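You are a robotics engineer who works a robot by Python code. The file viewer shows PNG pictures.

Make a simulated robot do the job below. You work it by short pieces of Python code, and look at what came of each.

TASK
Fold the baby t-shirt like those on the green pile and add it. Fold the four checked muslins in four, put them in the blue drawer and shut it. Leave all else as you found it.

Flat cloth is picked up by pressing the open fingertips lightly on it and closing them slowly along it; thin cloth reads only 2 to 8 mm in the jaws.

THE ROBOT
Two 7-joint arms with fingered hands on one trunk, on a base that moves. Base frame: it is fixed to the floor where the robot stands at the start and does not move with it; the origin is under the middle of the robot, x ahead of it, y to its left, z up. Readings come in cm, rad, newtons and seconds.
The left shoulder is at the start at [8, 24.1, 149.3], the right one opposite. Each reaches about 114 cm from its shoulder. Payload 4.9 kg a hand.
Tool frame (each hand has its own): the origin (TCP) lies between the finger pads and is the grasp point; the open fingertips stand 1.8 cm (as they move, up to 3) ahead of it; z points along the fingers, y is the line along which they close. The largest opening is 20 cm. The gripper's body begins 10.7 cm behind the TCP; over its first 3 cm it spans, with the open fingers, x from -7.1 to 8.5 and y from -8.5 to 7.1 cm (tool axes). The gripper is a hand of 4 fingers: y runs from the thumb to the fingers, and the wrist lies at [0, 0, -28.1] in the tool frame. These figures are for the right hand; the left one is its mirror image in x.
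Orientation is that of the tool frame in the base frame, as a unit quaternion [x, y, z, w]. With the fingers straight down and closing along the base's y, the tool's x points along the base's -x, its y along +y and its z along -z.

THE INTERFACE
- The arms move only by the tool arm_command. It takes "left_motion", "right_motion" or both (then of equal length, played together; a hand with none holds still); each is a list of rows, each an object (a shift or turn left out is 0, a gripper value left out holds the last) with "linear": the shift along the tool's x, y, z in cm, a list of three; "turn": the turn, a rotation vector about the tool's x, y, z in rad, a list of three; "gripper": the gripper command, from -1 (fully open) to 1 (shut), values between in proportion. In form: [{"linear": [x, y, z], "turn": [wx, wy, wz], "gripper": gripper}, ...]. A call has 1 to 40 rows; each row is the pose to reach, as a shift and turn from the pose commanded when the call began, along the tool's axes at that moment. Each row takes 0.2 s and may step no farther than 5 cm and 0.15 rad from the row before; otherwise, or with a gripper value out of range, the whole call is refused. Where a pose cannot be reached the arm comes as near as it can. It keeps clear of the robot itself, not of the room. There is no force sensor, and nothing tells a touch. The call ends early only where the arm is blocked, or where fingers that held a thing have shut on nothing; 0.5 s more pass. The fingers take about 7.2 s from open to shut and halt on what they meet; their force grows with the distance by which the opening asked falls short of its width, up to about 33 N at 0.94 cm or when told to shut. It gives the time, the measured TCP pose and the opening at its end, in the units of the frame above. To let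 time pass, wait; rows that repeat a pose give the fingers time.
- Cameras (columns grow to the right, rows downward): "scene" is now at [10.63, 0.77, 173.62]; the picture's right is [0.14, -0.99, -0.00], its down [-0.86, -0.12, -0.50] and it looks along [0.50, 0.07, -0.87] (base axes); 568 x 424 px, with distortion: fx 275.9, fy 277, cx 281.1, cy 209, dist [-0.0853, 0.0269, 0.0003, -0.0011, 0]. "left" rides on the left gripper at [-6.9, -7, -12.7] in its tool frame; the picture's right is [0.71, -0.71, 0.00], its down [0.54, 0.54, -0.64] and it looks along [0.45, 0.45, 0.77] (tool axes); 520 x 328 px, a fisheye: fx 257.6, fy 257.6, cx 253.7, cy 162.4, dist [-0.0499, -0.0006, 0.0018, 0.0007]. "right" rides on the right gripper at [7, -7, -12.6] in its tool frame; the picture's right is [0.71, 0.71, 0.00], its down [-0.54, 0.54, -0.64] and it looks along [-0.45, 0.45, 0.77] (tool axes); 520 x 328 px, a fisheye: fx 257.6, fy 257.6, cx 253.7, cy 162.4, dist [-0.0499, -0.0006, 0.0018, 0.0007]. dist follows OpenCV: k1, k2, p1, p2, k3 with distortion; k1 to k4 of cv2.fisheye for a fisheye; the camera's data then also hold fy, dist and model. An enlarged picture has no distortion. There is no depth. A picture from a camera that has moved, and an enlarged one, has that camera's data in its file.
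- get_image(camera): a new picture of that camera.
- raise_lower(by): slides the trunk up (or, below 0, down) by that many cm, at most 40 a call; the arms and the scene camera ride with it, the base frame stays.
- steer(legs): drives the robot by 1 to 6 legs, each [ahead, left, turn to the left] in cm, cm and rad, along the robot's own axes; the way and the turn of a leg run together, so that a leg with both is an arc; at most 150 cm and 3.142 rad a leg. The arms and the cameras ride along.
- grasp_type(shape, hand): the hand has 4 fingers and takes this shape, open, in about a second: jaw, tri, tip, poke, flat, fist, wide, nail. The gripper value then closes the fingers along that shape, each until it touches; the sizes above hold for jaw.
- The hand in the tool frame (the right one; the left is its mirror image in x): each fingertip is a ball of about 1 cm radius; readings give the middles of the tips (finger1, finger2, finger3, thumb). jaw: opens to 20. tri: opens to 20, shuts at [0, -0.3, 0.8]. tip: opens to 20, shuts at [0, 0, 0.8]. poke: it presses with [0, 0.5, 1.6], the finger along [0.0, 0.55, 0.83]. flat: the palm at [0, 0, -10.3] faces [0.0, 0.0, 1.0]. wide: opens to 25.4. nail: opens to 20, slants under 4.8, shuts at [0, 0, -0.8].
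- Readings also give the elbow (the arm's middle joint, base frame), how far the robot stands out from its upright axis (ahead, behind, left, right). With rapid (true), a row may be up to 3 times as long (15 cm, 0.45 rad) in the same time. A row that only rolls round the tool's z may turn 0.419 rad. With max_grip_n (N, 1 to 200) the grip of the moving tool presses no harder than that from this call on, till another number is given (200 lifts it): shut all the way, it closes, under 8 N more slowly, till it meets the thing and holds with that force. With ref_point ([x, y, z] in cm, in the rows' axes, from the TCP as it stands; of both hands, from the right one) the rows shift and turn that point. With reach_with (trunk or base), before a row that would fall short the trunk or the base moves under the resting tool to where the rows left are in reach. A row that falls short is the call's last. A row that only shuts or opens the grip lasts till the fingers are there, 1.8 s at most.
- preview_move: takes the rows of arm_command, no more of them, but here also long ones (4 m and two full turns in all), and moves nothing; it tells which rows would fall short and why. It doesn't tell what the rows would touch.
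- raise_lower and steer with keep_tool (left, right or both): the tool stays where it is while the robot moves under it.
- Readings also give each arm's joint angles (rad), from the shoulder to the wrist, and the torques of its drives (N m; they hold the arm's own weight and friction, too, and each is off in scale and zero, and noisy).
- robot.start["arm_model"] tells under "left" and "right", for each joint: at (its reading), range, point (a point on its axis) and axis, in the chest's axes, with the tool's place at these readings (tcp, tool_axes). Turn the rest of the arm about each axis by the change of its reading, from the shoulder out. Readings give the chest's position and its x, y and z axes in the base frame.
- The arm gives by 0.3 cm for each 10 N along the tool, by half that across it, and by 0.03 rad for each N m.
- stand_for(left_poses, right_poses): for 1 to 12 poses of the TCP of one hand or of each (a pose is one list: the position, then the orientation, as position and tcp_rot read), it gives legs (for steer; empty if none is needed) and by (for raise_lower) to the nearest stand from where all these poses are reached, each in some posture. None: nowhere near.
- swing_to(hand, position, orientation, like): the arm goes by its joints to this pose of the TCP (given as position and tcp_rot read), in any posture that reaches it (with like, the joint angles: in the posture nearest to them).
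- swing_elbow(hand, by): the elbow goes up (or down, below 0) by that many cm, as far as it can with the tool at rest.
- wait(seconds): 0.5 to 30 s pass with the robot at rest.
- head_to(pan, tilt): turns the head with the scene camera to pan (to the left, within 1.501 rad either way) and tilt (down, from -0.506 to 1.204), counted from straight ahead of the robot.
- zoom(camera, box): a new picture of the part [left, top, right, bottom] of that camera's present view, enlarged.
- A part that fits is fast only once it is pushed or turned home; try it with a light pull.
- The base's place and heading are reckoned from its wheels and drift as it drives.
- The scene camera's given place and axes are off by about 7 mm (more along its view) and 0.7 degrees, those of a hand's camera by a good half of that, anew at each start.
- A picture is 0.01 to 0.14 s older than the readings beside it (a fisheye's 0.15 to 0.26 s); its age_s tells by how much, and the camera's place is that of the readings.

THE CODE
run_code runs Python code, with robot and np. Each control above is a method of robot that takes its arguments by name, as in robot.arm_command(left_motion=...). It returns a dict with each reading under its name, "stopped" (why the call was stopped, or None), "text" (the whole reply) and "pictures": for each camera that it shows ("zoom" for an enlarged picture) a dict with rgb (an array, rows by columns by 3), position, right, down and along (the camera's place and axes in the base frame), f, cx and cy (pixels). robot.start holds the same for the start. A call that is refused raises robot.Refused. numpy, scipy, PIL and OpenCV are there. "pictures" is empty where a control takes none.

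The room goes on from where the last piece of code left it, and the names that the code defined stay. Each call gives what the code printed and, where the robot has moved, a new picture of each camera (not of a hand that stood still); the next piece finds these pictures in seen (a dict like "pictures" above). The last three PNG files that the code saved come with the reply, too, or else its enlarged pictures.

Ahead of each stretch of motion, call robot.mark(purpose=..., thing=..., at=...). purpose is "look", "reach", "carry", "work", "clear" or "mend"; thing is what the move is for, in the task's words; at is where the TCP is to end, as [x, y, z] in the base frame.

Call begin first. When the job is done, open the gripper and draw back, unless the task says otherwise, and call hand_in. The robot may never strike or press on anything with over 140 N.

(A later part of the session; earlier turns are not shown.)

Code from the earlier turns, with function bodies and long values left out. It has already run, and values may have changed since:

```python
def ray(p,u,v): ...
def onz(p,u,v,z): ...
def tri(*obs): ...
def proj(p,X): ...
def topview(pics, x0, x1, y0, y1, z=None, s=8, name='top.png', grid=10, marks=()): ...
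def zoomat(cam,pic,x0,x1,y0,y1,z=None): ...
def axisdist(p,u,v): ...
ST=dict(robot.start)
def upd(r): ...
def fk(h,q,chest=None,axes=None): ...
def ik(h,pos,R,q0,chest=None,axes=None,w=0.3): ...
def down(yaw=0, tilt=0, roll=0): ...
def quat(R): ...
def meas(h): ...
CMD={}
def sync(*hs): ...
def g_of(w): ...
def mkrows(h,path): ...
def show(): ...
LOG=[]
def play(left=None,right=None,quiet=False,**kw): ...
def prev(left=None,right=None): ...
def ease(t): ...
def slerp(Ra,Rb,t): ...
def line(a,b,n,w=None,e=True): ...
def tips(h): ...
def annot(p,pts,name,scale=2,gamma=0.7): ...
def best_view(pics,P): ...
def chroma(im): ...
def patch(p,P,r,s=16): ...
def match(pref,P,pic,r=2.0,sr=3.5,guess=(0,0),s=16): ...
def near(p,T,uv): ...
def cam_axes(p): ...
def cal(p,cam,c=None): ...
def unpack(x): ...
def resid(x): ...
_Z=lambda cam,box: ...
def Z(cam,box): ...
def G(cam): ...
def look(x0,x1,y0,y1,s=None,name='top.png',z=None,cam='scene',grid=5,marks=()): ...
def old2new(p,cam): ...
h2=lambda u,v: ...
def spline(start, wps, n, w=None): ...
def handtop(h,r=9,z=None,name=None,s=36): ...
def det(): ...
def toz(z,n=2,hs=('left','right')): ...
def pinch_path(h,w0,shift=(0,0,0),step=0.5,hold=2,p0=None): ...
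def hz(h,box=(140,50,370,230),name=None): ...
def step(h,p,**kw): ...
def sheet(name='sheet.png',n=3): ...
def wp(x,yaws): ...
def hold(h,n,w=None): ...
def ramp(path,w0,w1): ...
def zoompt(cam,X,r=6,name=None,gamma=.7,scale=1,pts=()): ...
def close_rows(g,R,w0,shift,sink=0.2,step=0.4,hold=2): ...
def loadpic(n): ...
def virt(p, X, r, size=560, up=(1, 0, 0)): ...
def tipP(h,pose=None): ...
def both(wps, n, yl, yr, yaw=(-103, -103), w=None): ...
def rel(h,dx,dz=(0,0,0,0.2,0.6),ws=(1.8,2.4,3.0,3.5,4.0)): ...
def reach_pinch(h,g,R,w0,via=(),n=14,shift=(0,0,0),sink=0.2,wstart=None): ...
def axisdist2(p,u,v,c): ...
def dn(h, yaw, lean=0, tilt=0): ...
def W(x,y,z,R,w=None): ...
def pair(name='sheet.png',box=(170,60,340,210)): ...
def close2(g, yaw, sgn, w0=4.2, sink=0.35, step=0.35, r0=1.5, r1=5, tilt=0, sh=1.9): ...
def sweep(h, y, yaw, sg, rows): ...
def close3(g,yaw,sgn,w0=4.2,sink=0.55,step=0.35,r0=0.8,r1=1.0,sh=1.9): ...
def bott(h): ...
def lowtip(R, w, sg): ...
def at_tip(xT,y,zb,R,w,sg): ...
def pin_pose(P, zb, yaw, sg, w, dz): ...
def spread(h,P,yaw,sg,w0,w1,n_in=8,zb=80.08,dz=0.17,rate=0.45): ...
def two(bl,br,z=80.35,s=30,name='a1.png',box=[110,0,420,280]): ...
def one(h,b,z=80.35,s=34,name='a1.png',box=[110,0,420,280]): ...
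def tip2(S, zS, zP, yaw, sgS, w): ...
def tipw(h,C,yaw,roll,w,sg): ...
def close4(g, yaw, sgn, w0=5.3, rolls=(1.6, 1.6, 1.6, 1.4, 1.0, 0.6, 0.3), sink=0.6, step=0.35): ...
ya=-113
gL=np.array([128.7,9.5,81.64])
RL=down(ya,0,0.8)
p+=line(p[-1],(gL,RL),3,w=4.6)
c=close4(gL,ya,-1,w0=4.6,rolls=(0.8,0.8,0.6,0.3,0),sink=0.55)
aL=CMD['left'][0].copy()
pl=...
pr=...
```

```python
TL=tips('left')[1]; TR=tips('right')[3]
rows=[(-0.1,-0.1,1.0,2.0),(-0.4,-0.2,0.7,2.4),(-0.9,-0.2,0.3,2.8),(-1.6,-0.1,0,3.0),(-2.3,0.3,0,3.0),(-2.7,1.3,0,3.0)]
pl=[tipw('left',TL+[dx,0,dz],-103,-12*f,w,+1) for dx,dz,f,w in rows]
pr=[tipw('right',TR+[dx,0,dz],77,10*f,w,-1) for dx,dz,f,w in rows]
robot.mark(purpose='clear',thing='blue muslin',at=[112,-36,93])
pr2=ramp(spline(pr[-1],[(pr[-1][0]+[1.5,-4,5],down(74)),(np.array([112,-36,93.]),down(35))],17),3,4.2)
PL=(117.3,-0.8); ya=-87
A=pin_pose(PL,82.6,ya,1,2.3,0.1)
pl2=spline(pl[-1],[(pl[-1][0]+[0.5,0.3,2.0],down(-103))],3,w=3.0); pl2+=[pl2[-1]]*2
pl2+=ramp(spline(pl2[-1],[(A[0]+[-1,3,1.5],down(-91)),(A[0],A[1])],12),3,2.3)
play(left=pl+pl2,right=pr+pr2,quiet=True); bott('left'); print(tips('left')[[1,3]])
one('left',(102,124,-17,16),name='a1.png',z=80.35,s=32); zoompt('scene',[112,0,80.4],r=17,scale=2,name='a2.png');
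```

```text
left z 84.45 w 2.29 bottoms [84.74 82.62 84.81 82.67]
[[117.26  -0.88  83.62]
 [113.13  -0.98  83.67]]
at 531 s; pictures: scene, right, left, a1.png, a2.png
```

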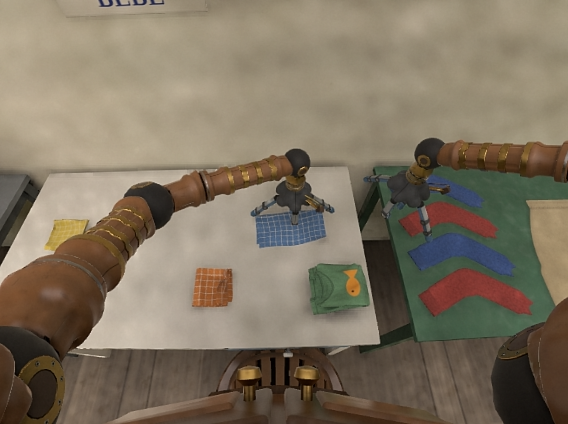

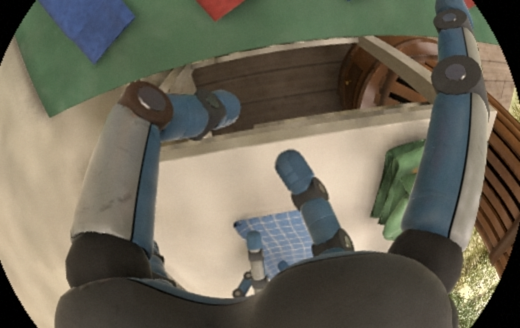

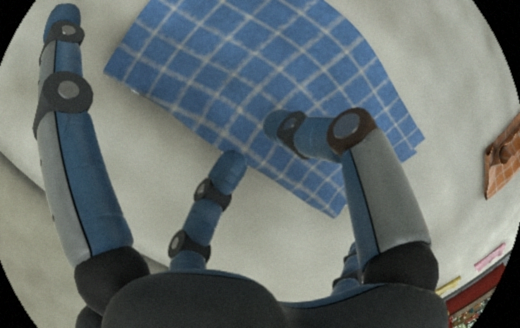

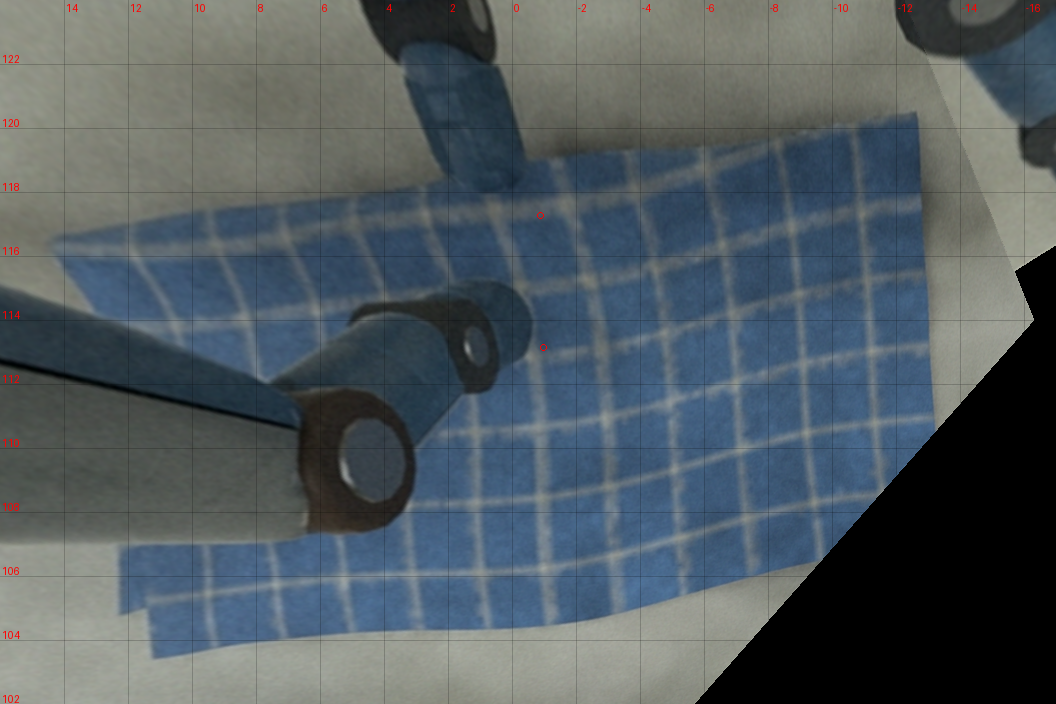

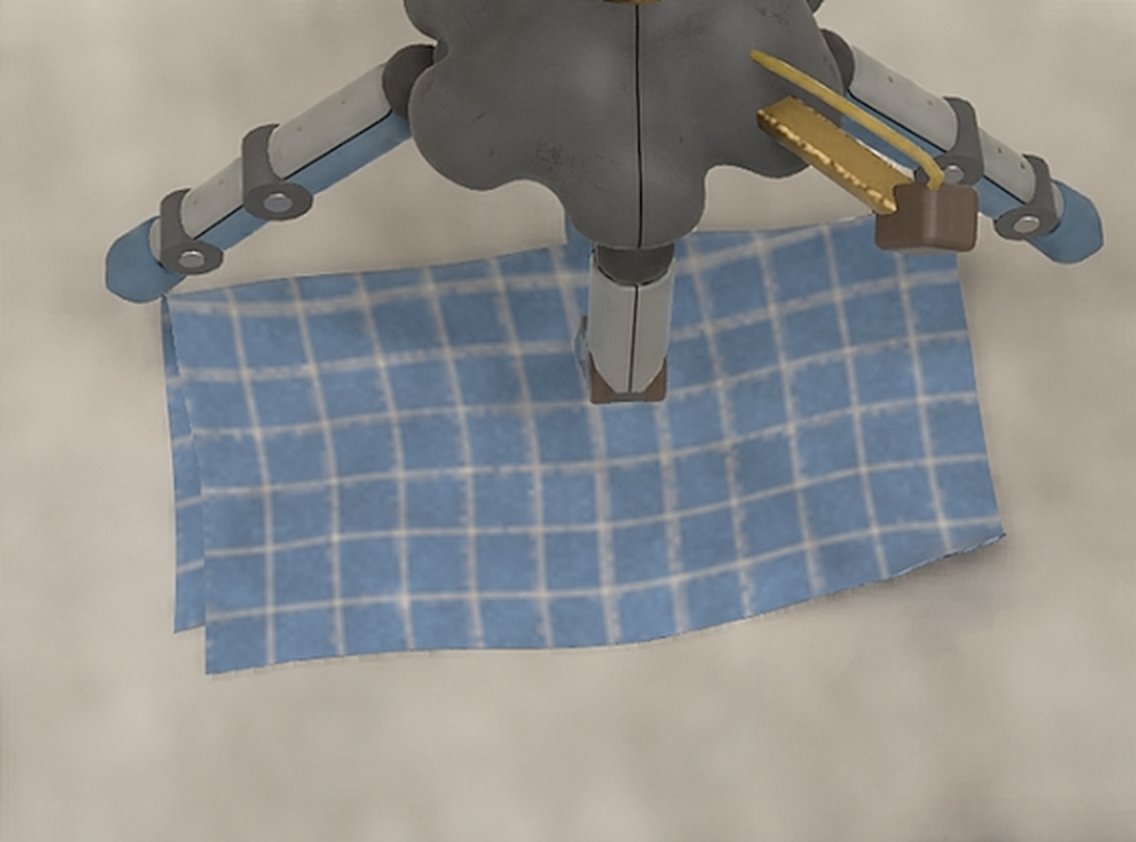

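```python
ya=8; g=np.array([110.9,10.15,81.58]); RY=down(ya,0,1.4)
pl=ramp(spline(CMD['left'],[(np.array([110,8,90.]),down(-105)),(np.array([91,34,93.]),down(-180))],18),2.3,2.3)
pr=ramp(spline(CMD['right'],[(np.array([112,-18,92.]),down(25)),(g+[0,-2,5],RY),(g+[0,0,1.3],RY)],21),4.2,5.3); pr+=line(pr[-1],(g,RY),3,w=5.3)
d=[np.linalg.norm(pl[min(i,17)][0]-pr[i][0]) for i in range(len(pr))]; print(np.round(d))
r=prev(left=pl+[pl[-1]]*6,right=pr)
if 'every row' in r['text']:
    robot.mark(purpose='reach',thing='blue muslin',at=g.tolist())
    play(left=pl,right=pr,quiet=True,max_grip_n=11); bott('right'); print(tips('right')[[1,3]])
    ims=[Z('right',(190,85,320,200))['rgb']]; sheet(n=1); zoompt('left',[111,11,81],r=9,scale=2,name='a3.png'); one('right',(100,122,-4,20),name='a1.png',z=80.2)
```

```text
[36. 35. 35. 34. 34. 34. 33. 33. 33. 33. 33. 32. 32. 32. 32. 33. 33. 33. 33. 33. 33. 33. 33. 33.]
every row is in reach
left fingertips at the last pose, as now bent (base frame): [[76.4, 34.0, 94.3], [91.0, 31.9, 92.2], [105.6, 34.0, 94.3], [91.0, 36.1, 92.2]]
right fingertips at the last pose, as now bent (base frame): [[96.4, 8.0, 82.9], [110.4, 13.0, 80.7], [125.3, 12.1, 83.0], [111.3, 7.1, 80.9]]
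right z 81.92 w 5.25 bottoms [82.17 80.   82.29 80.18]
[[110.21  13.78  81.  ]
 [111.38   6.8   81.18]]
at 537 s; pictures: scene, right, left, sheet.png, a3.png, a1.png
```

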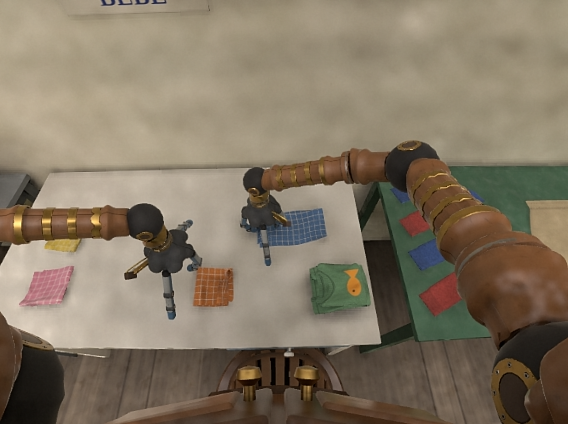

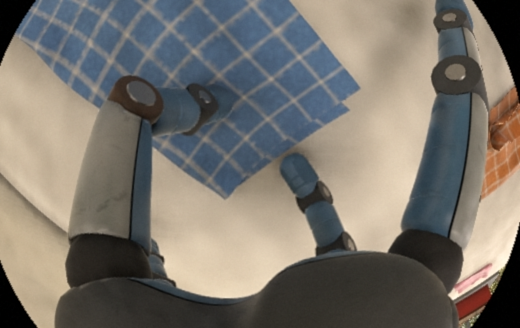

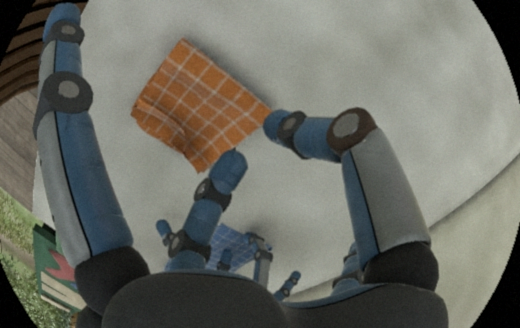

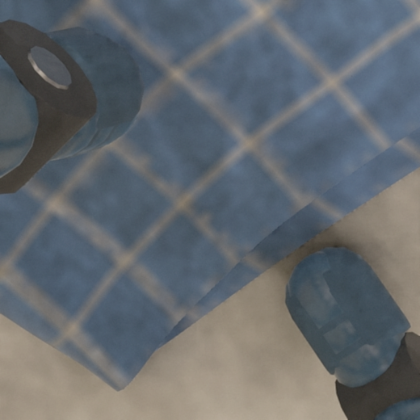

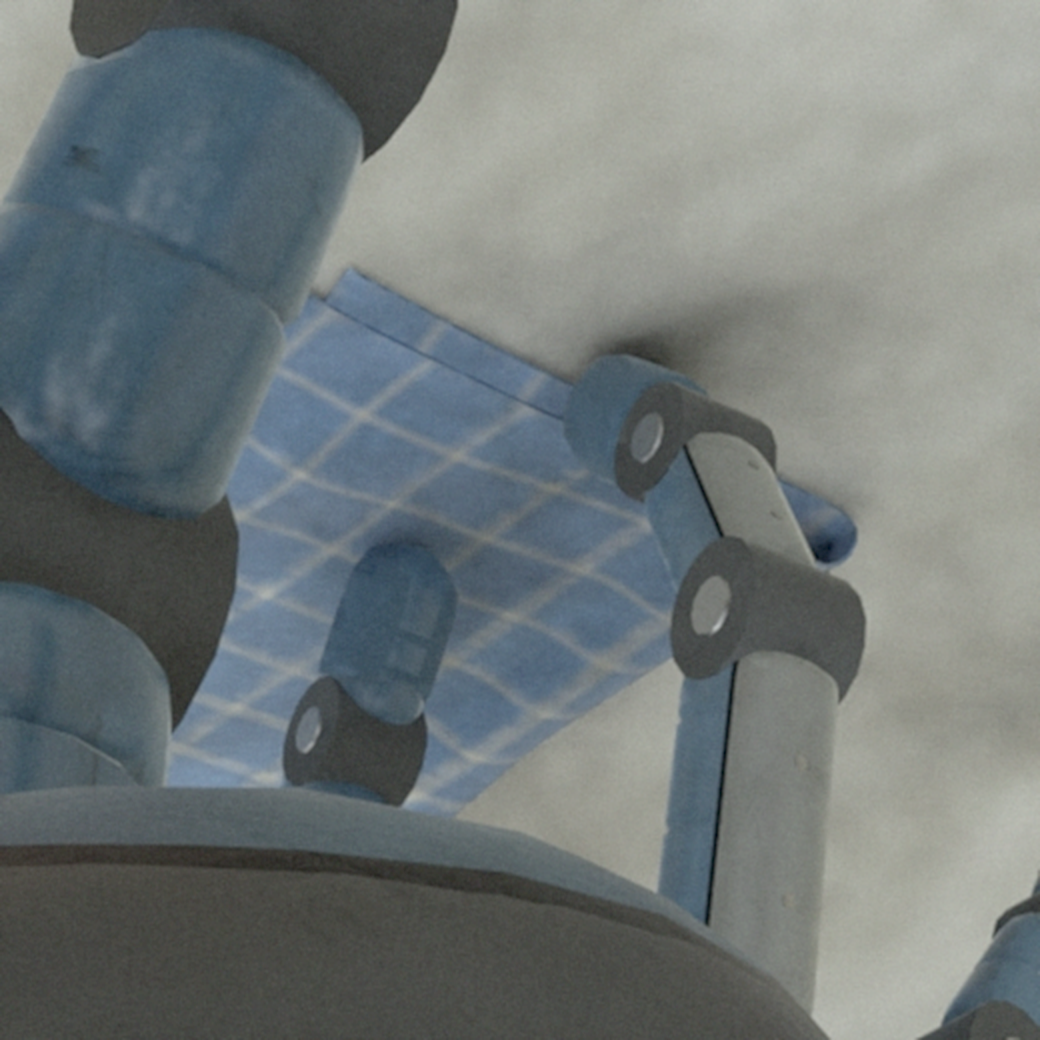

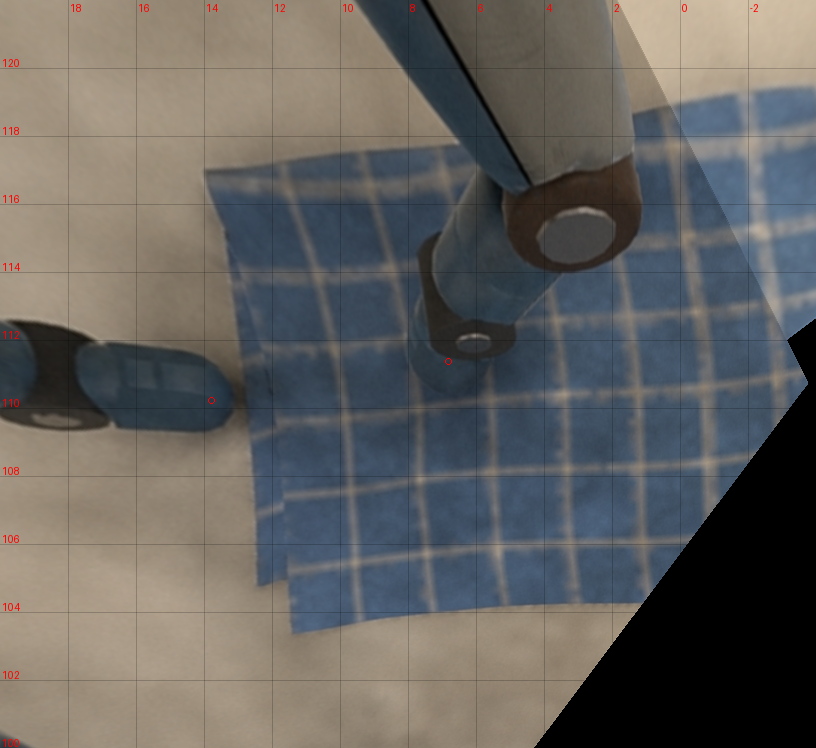

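```python
c=close4(g,ya,-1,rolls=(1.4,1.4,1.4,1.2,0.9,0.6,0.3)); ims=[]
step('right',c[:4]); bott('right'); sheet(n=1); zoompt('left',[111,11,81],r=9,scale=2,name='a3.png');
```

```text
z 81.29 w 4.07 [-0.03  1.71  0.11] [ 0.07 -1.87  0.2 ] [12.16  0.03  0.27]
right z 81.29 w 4.07 bottoms [80.02 80.13 79.99 80.15]
at 538 s; pictures: scene, right, sheet.png, a3.png
```

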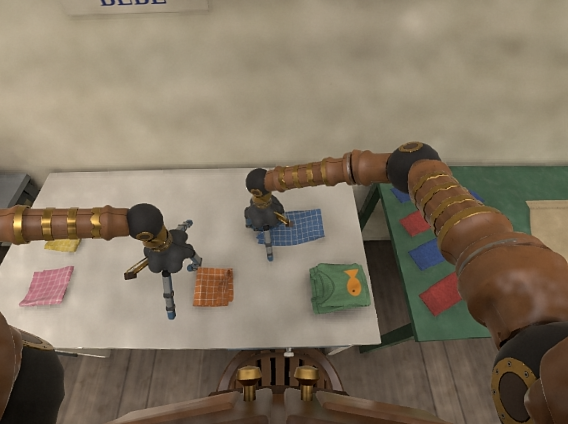

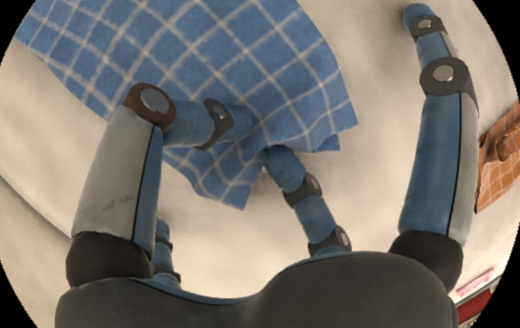

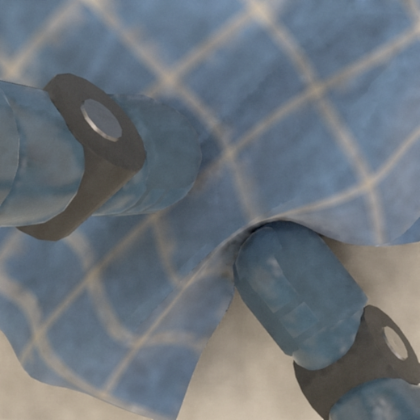

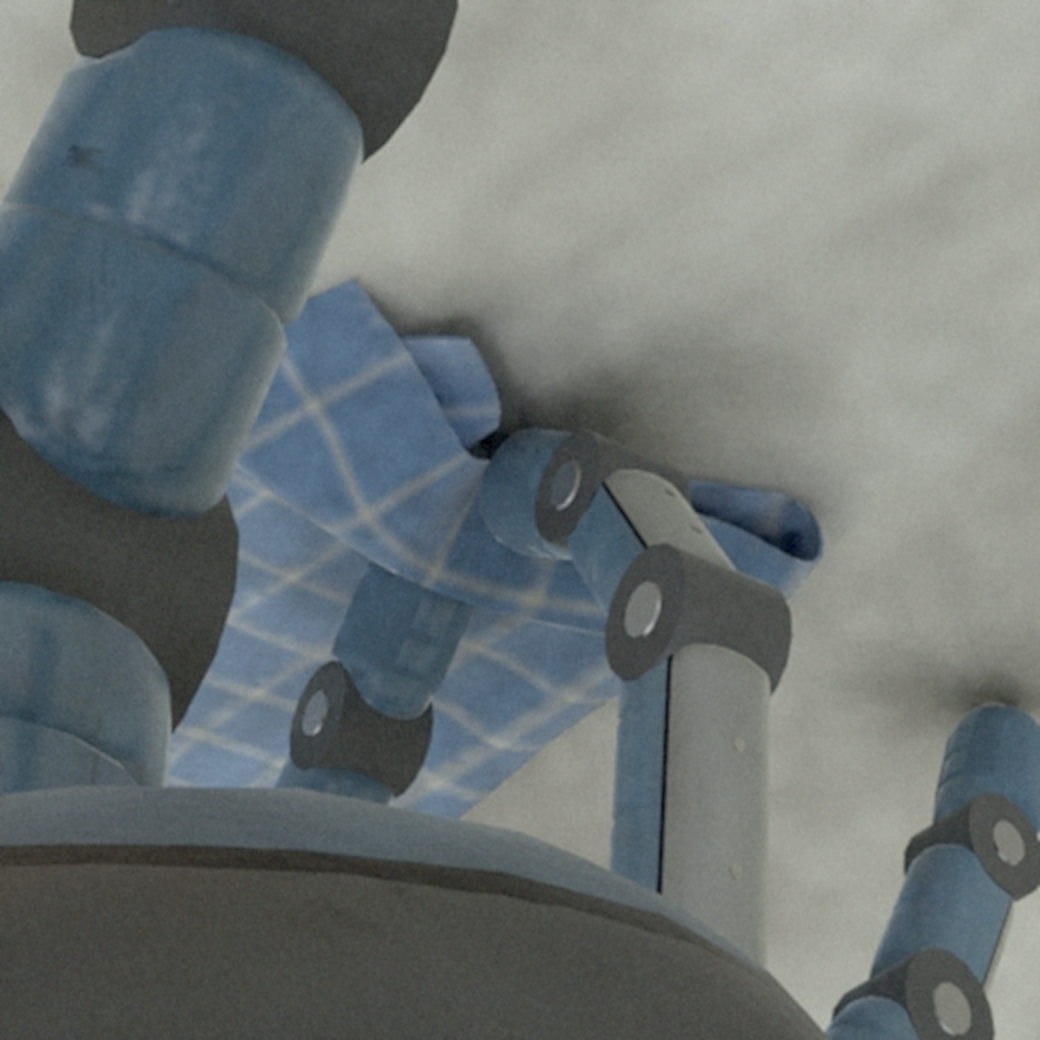

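```python
print(ST['clock'],LOG[-1]['clock'],len(c)); show(); bott('right')
print(CMD['right'][0],c[3][0],c[3][2])
zoompt('left',[111,11,81],r=9,scale=2,name='a3.png');
```

```text
538.5 538.5 13
left pos [91.   34.04 93.01] err [0.   0.04 0.01] w 2.29 q [ 1.2   1.44 -2.3   2.29  0.94 -1.15 -0.3 ] elb [76.6, 68.0, 140.4]
right pos [111.05   9.29  81.29] err [0.02 0.06 0.31] w 4.07 q [ 0.2   1.17 -2.    1.36  1.2  -1.12 -0.36] elb [98.8, -24.3, 129.8]
right z 81.29 w 4.07 bottoms [80.02 80.13 79.99 80.15]
[111.03   9.23  80.98] [111.03   9.23  80.98] 3.9
at 538 s; pictures: a3.png
```

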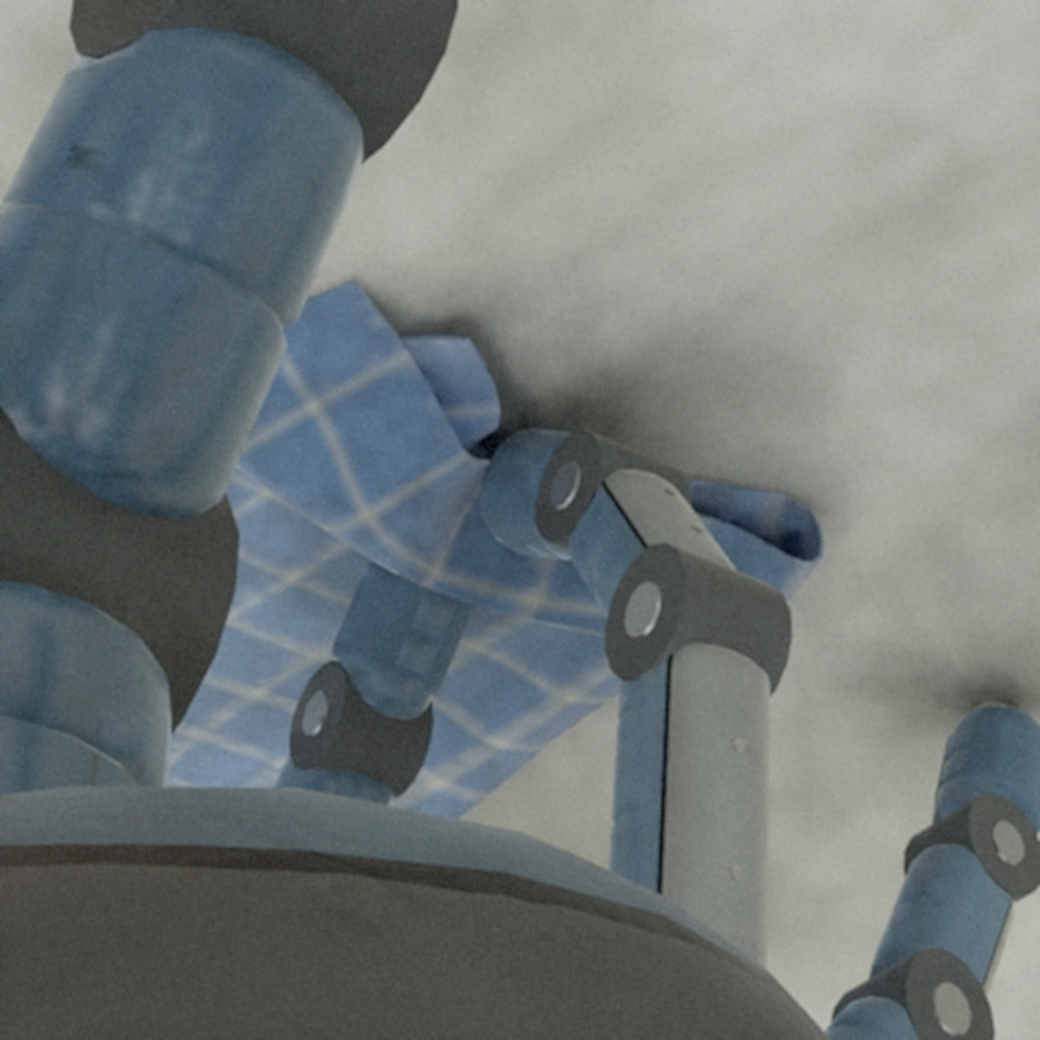

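```python
ims=[]
step('right',c[4:]); bott('right')
a=CMD['right'][0].copy(); print(a)
robot.mark(purpose='work',thing='blue muslin',at=[112.8,-5.3,83.3])
p=spline(CMD['right'],[(a+[0.1,-0.9,2.6],down(ya,0,0)),(a+[0.4,-2.9,4.9],down(ya,0,-4))],6)
step('right',p); sheet(n=2); zoompt('left',[111,8,82],r=11,scale=2,name='a3.png');
```

```text
z 81.41 w 2.07 [0.01 0.98 0.28] [ 0.06 -1.04  0.19] [11.74  0.04  0.5 ]
right z 81.41 w 2.07 bottoms [79.89 80.12 79.95 80.23]
[111.24   7.72  80.98]
z 85.91 w 1.63 [-0.04  0.79  0.29] [ 0.04 -1.21  0.37] [11.65 -0.02  0.6 ]
at 543 s; pictures: scene, right, sheet.png, a3.png
```

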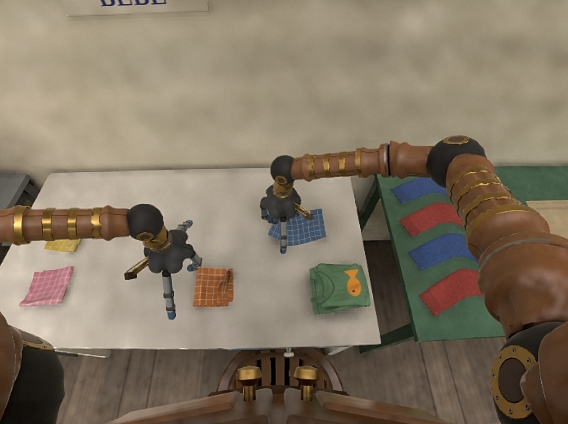

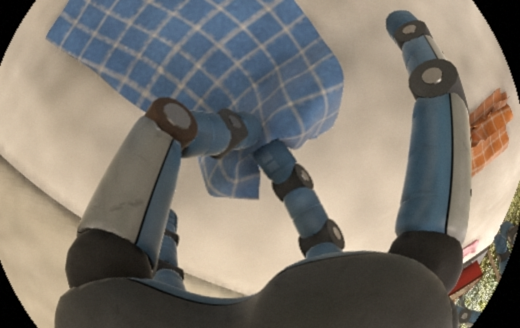

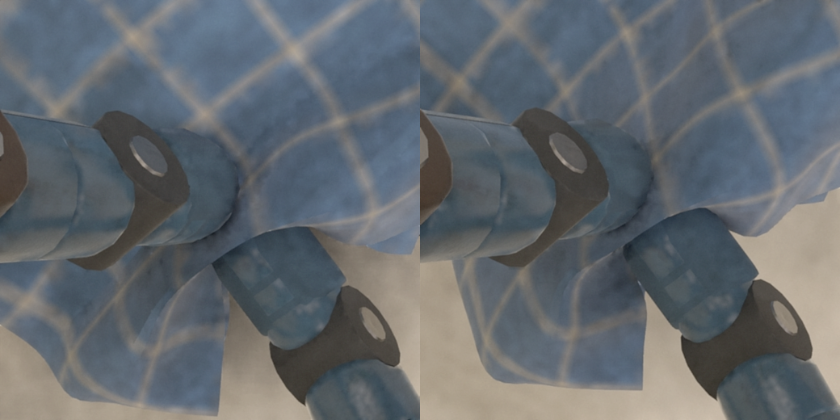

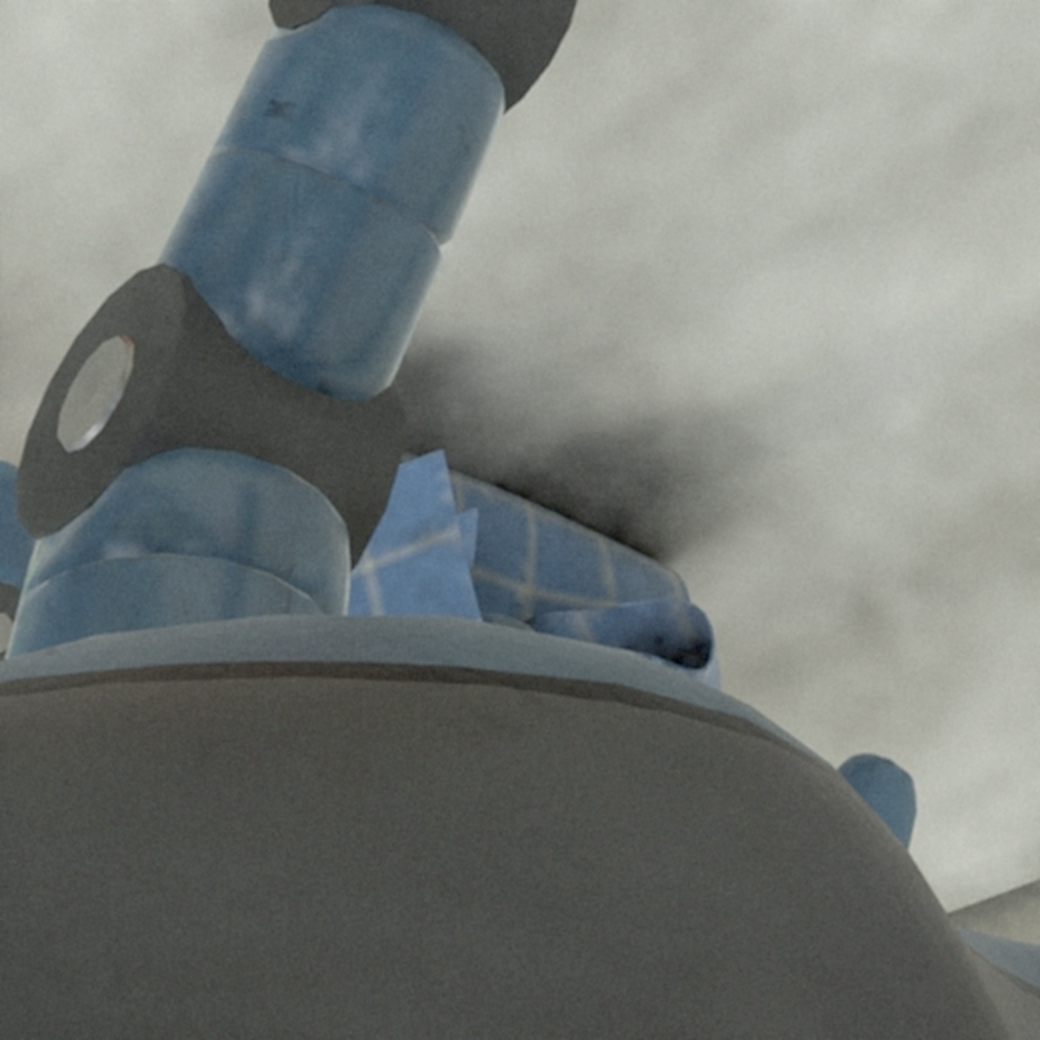

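```python
p=spline(CMD['right'],[(np.array([112.1,1.2,87.2]),down(ya,0,-10)),(np.array([112.7,-3.0,86.0]),down(ya,0,-17)),(np.array([113.0,-5.3,83.4]),down(ya,0,-17))],11)
play(right=p,quiet=True); bott('right'); one('right',(102,124,-18,6),name='a1.png',z=80.3); look(94,124,-20,8,z=80.5,grid=2,s=28);
```

```text
right z 83.42 w 1.63 bottoms [81.81 82.37 81.9  81.71]
scale 28
at 546 s; pictures: scene, right, a1.png, top.png
```

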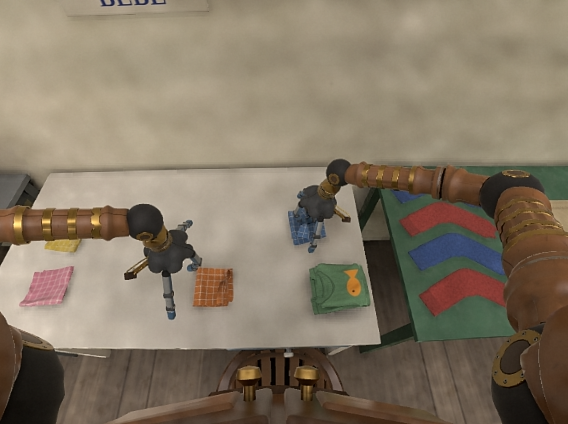

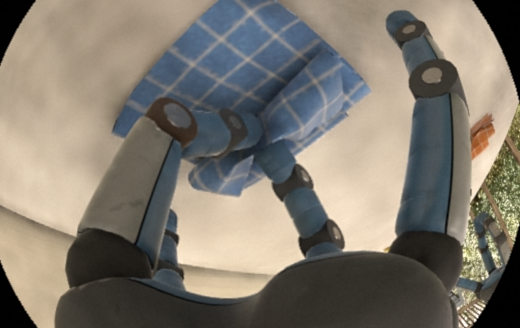

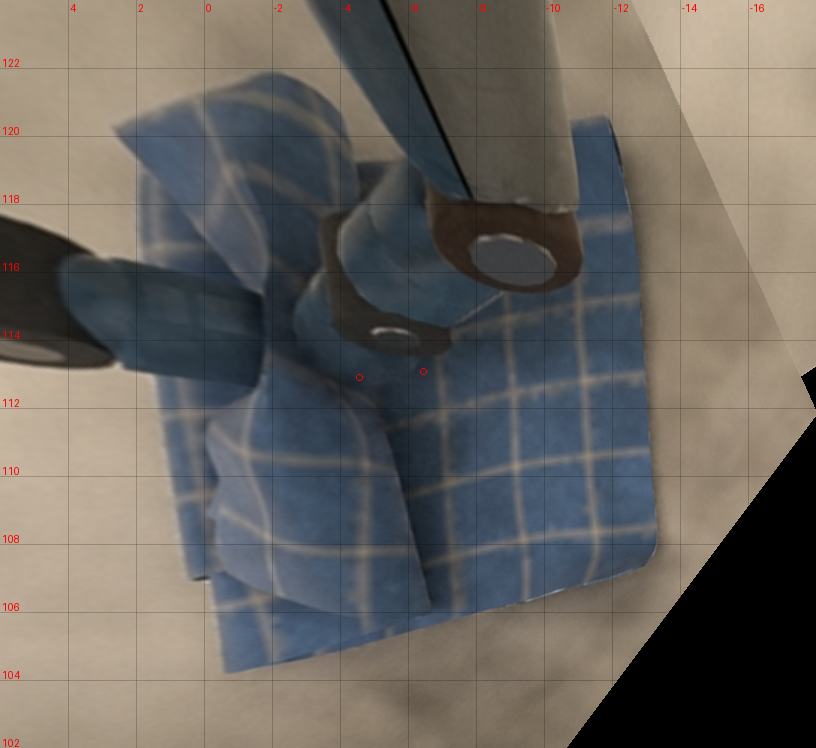

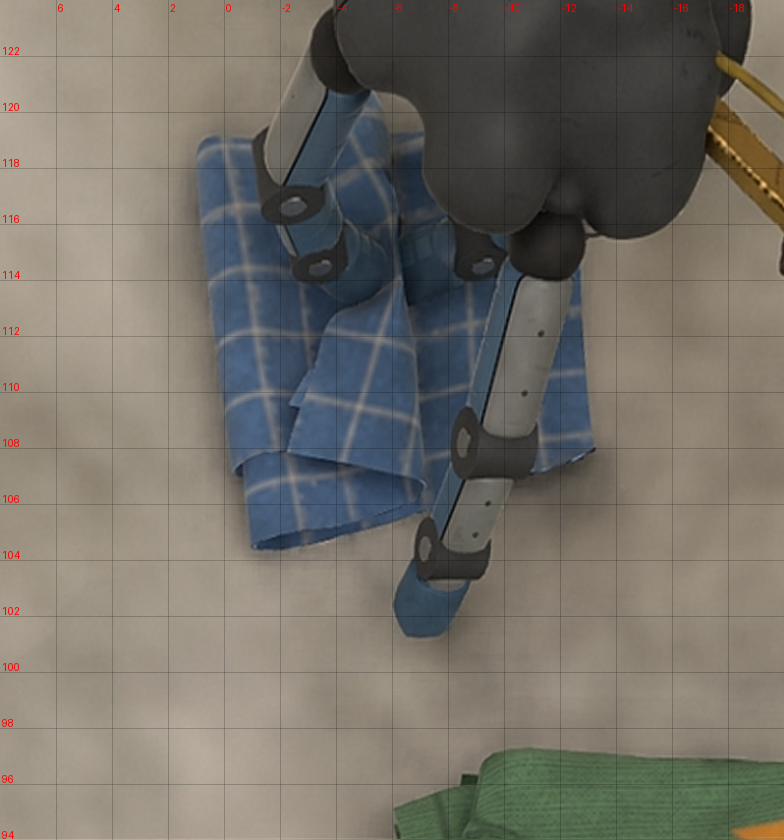

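```python
T0=tips('right')[1]; print(T0); u=-down(ya)[:,1]
rows=[(0.1,-0.1,-16,2.0),(0.4,-0.2,-12,2.4),(0.9,-0.2,-6,2.7),(1.6,-0.1,-1,2.8),(2.4,0.3,0,2.8),(2.8,1.4,0,2.8),(2.1,2.4,0,2.5)]
p=[tipw('right',T0+u*d+[0,0,dz],ya,ro,w,+1) for d,dz,ro,w in rows]
robot.mark(purpose='clear',thing='blue muslin',at=p[-1][0].tolist())
play(right=p,quiet=True); bott('right'); one('right',(102,124,-18,6),name='a1.png',z=80.6); look(94,124,-20,8,z=80.6,grid=2,s=28);
```

```text
[112.9   -4.58  83.37]
right z 86.59 w 2.55 bottoms [86.99 84.76 86.8  84.77]
scale 28
at 547 s; pictures: scene, right, a1.png, top.png
```

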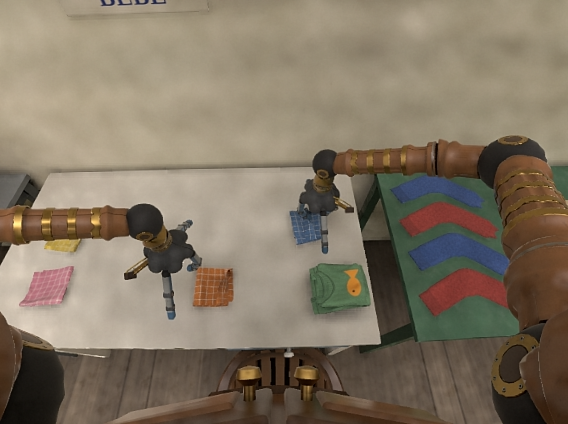

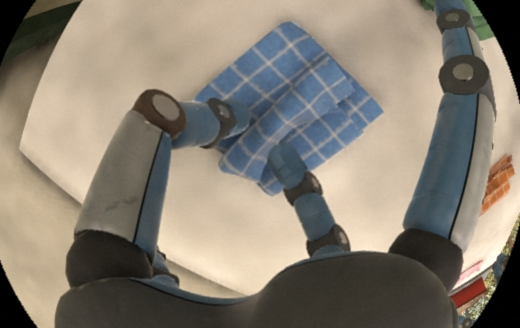

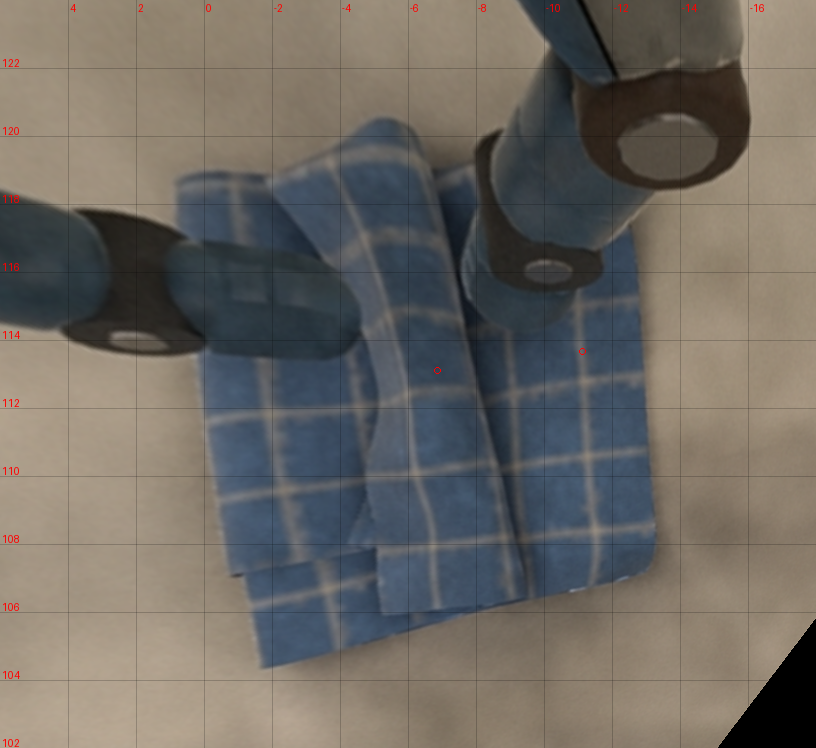

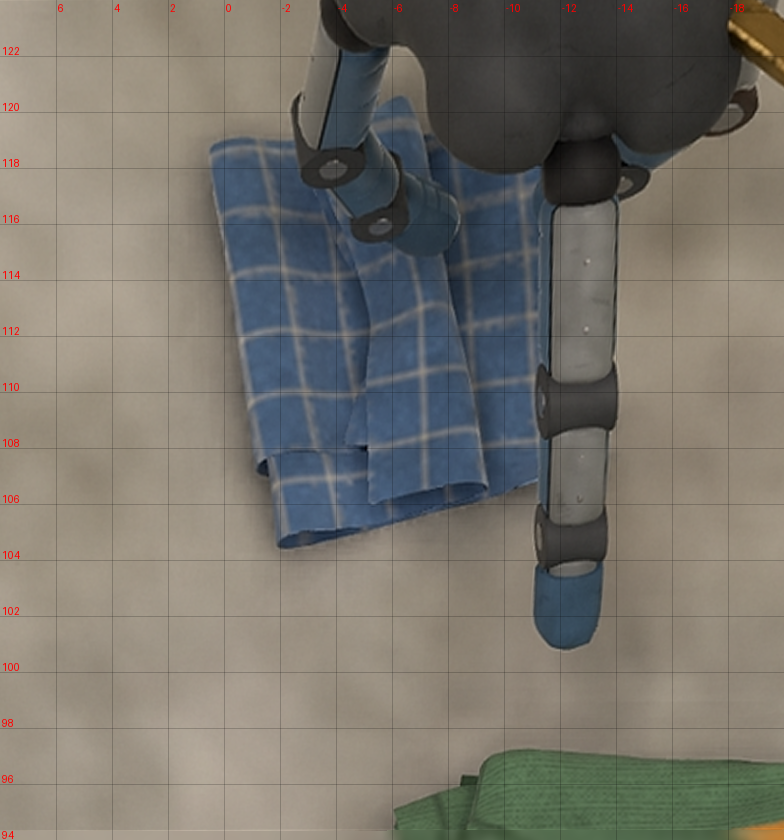

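```python
one('left',(78,100,14,38),name='a1.png',z=80.6); zoompt('scene',[89,26,80.6],r=10,scale=2,name='a2.png');
```

```text
at 547 s; pictures: a1.png, a2.png
```

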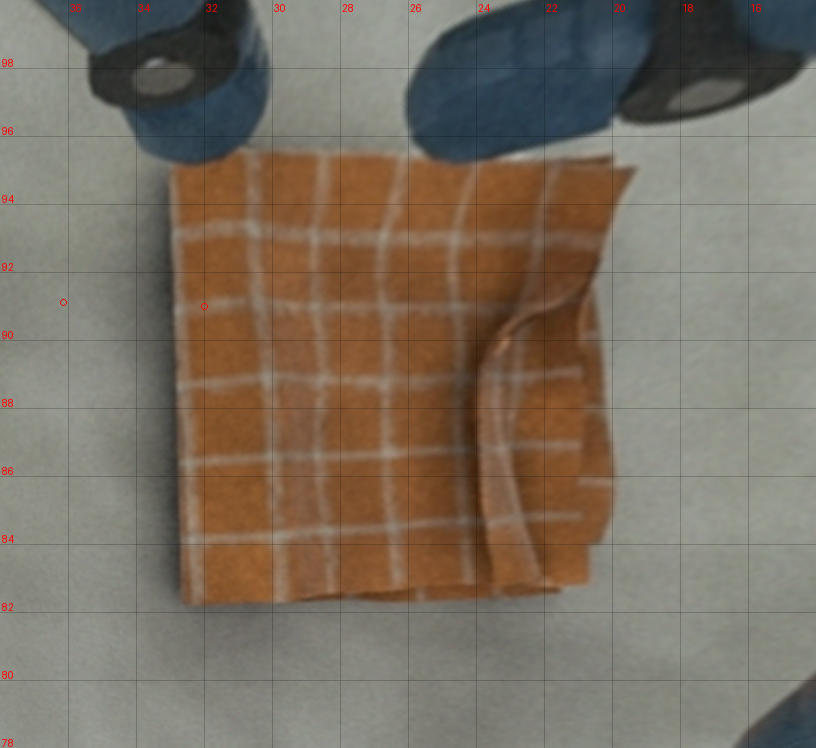

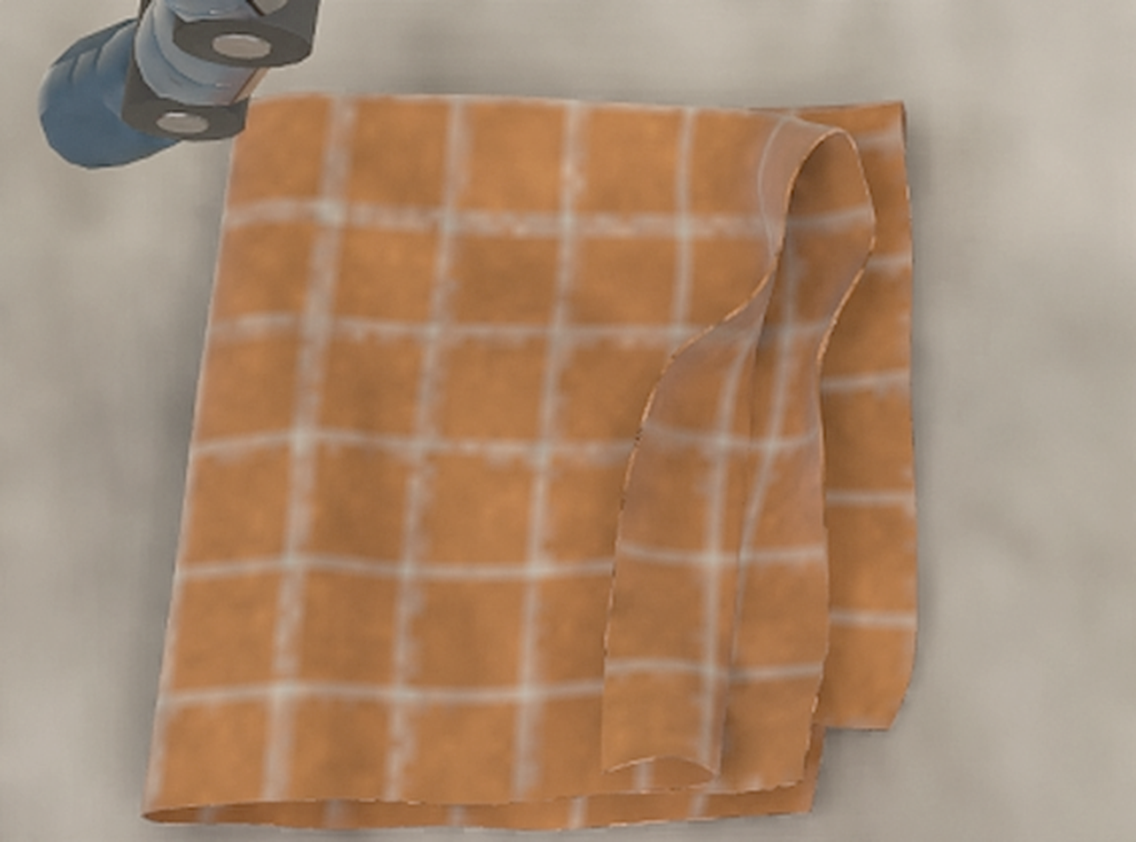

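```python
PR=(112.4,-1.35); PO=(87.2,30.9); yo=-182
Ar=pin_pose(PR,83.0,ya,1,1.7,0.12); Br=pin_pose(PR,80.12,ya,1,1.7,0.12)
pr=ramp(spline(CMD['right'],[(Ar[0]+[0,-1.0,1.6],Ar[1]),(Ar[0],Ar[1])],9),2.5,1.7); pr+=line(pr[-1],Br,5,w=1.7)
qr=[pin_pose(PR,80.12,ya,1,1.7+7.4*k/17,0.12) for k in range(1,18)]
Al=pin_pose(PO,82.6,yo,-1,2.6,0.12); Bl=pin_pose(PO,80.12,yo,-1,2.6,0.12)
pl=spline(CMD['left'],[(Al[0],Al[1])],9,w=2.6); pl+=line(pl[-1],Bl,5,w=2.6)
ql=[pin_pose(PO,80.12,yo,-1,2.6+5.6*k/17,0.12) for k in range(1,18)]
r=prev(left=pl+ql,right=pr+qr)
if 'every row' in r['text']:
    robot.mark(purpose='work',thing='blue and orange muslins',at=qr[-1][0].tolist())
    play(left=pl+ql,right=pr+qr,quiet=True); bott('left'); bott('right')
    one('right',(102,124,-18,6),name='a1.png',z=80.5); one('left',(78,100,14,38),name='a2.png',z=80.5)
```

```text
every row is in reach
left fingertips at the last pose, as now bent (base frame): [[72.4, 26.4, 83.3], [86.9, 23.7, 81.2], [101.6, 25.3, 83.3], [87.1, 27.9, 81.2]]
right fingertips at the last pose, as now bent (base frame): [[98.5, -8.9, 83.4], [112.8, -4.7, 81.2], [127.5, -4.8, 83.2], [113.4, -9.1, 81.2]]
left z 82.00 w 7.66 bottoms [81.76 80.56 81.9  80.39]
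right z 82.11 w 9.8 bottoms [82.47 80.22 82.37 80.35]
at 555 s; pictures: scene, right, left, a1.png, a2.png
```

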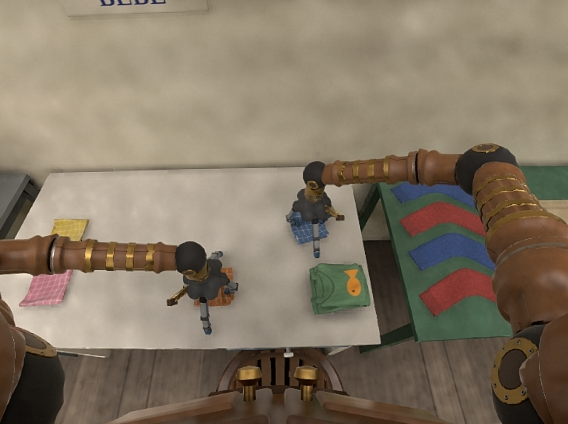

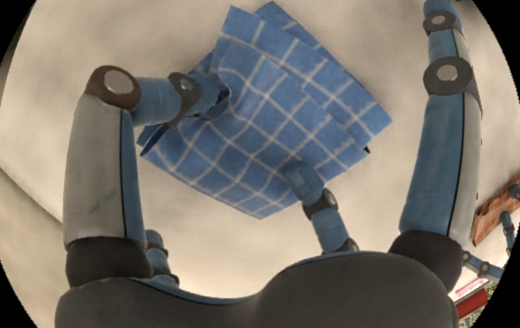

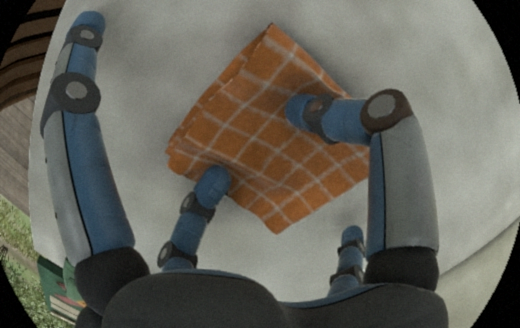

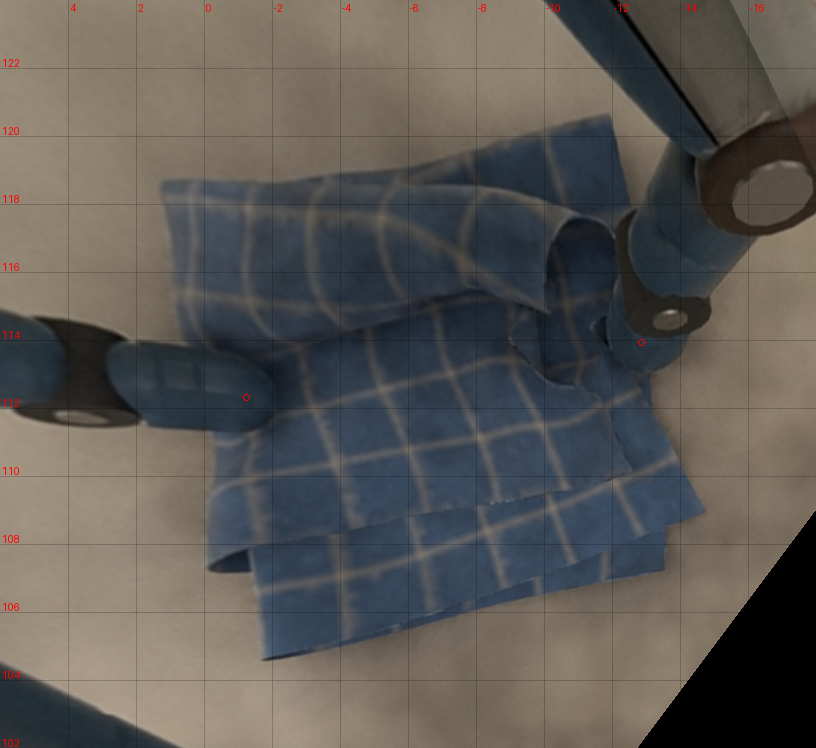

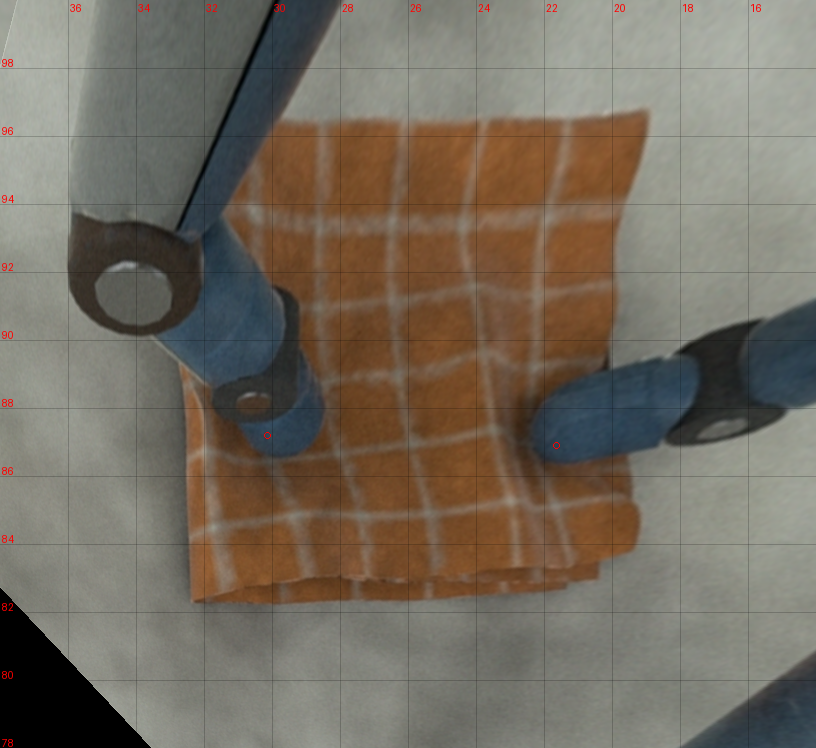

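```python
zoompt('right',[115,-7,81],r=9,scale=2,name='a1.png'); zoompt('scene',[113,-6,81],r=11,scale=2,name='a2.png'); zoompt('left',[87,22,80.7],r=6,scale=2,name='a3.png'); print(tips('right')[[1,3]],tips('left')[[1,3]])
```

```text
[[112.3   -1.24  81.22]
 [113.93 -12.88  81.35]] [[86.9  21.63 81.56]
 [87.2  30.12 81.39]]
at 555 s; pictures: a1.png, a2.png, a3.png
```

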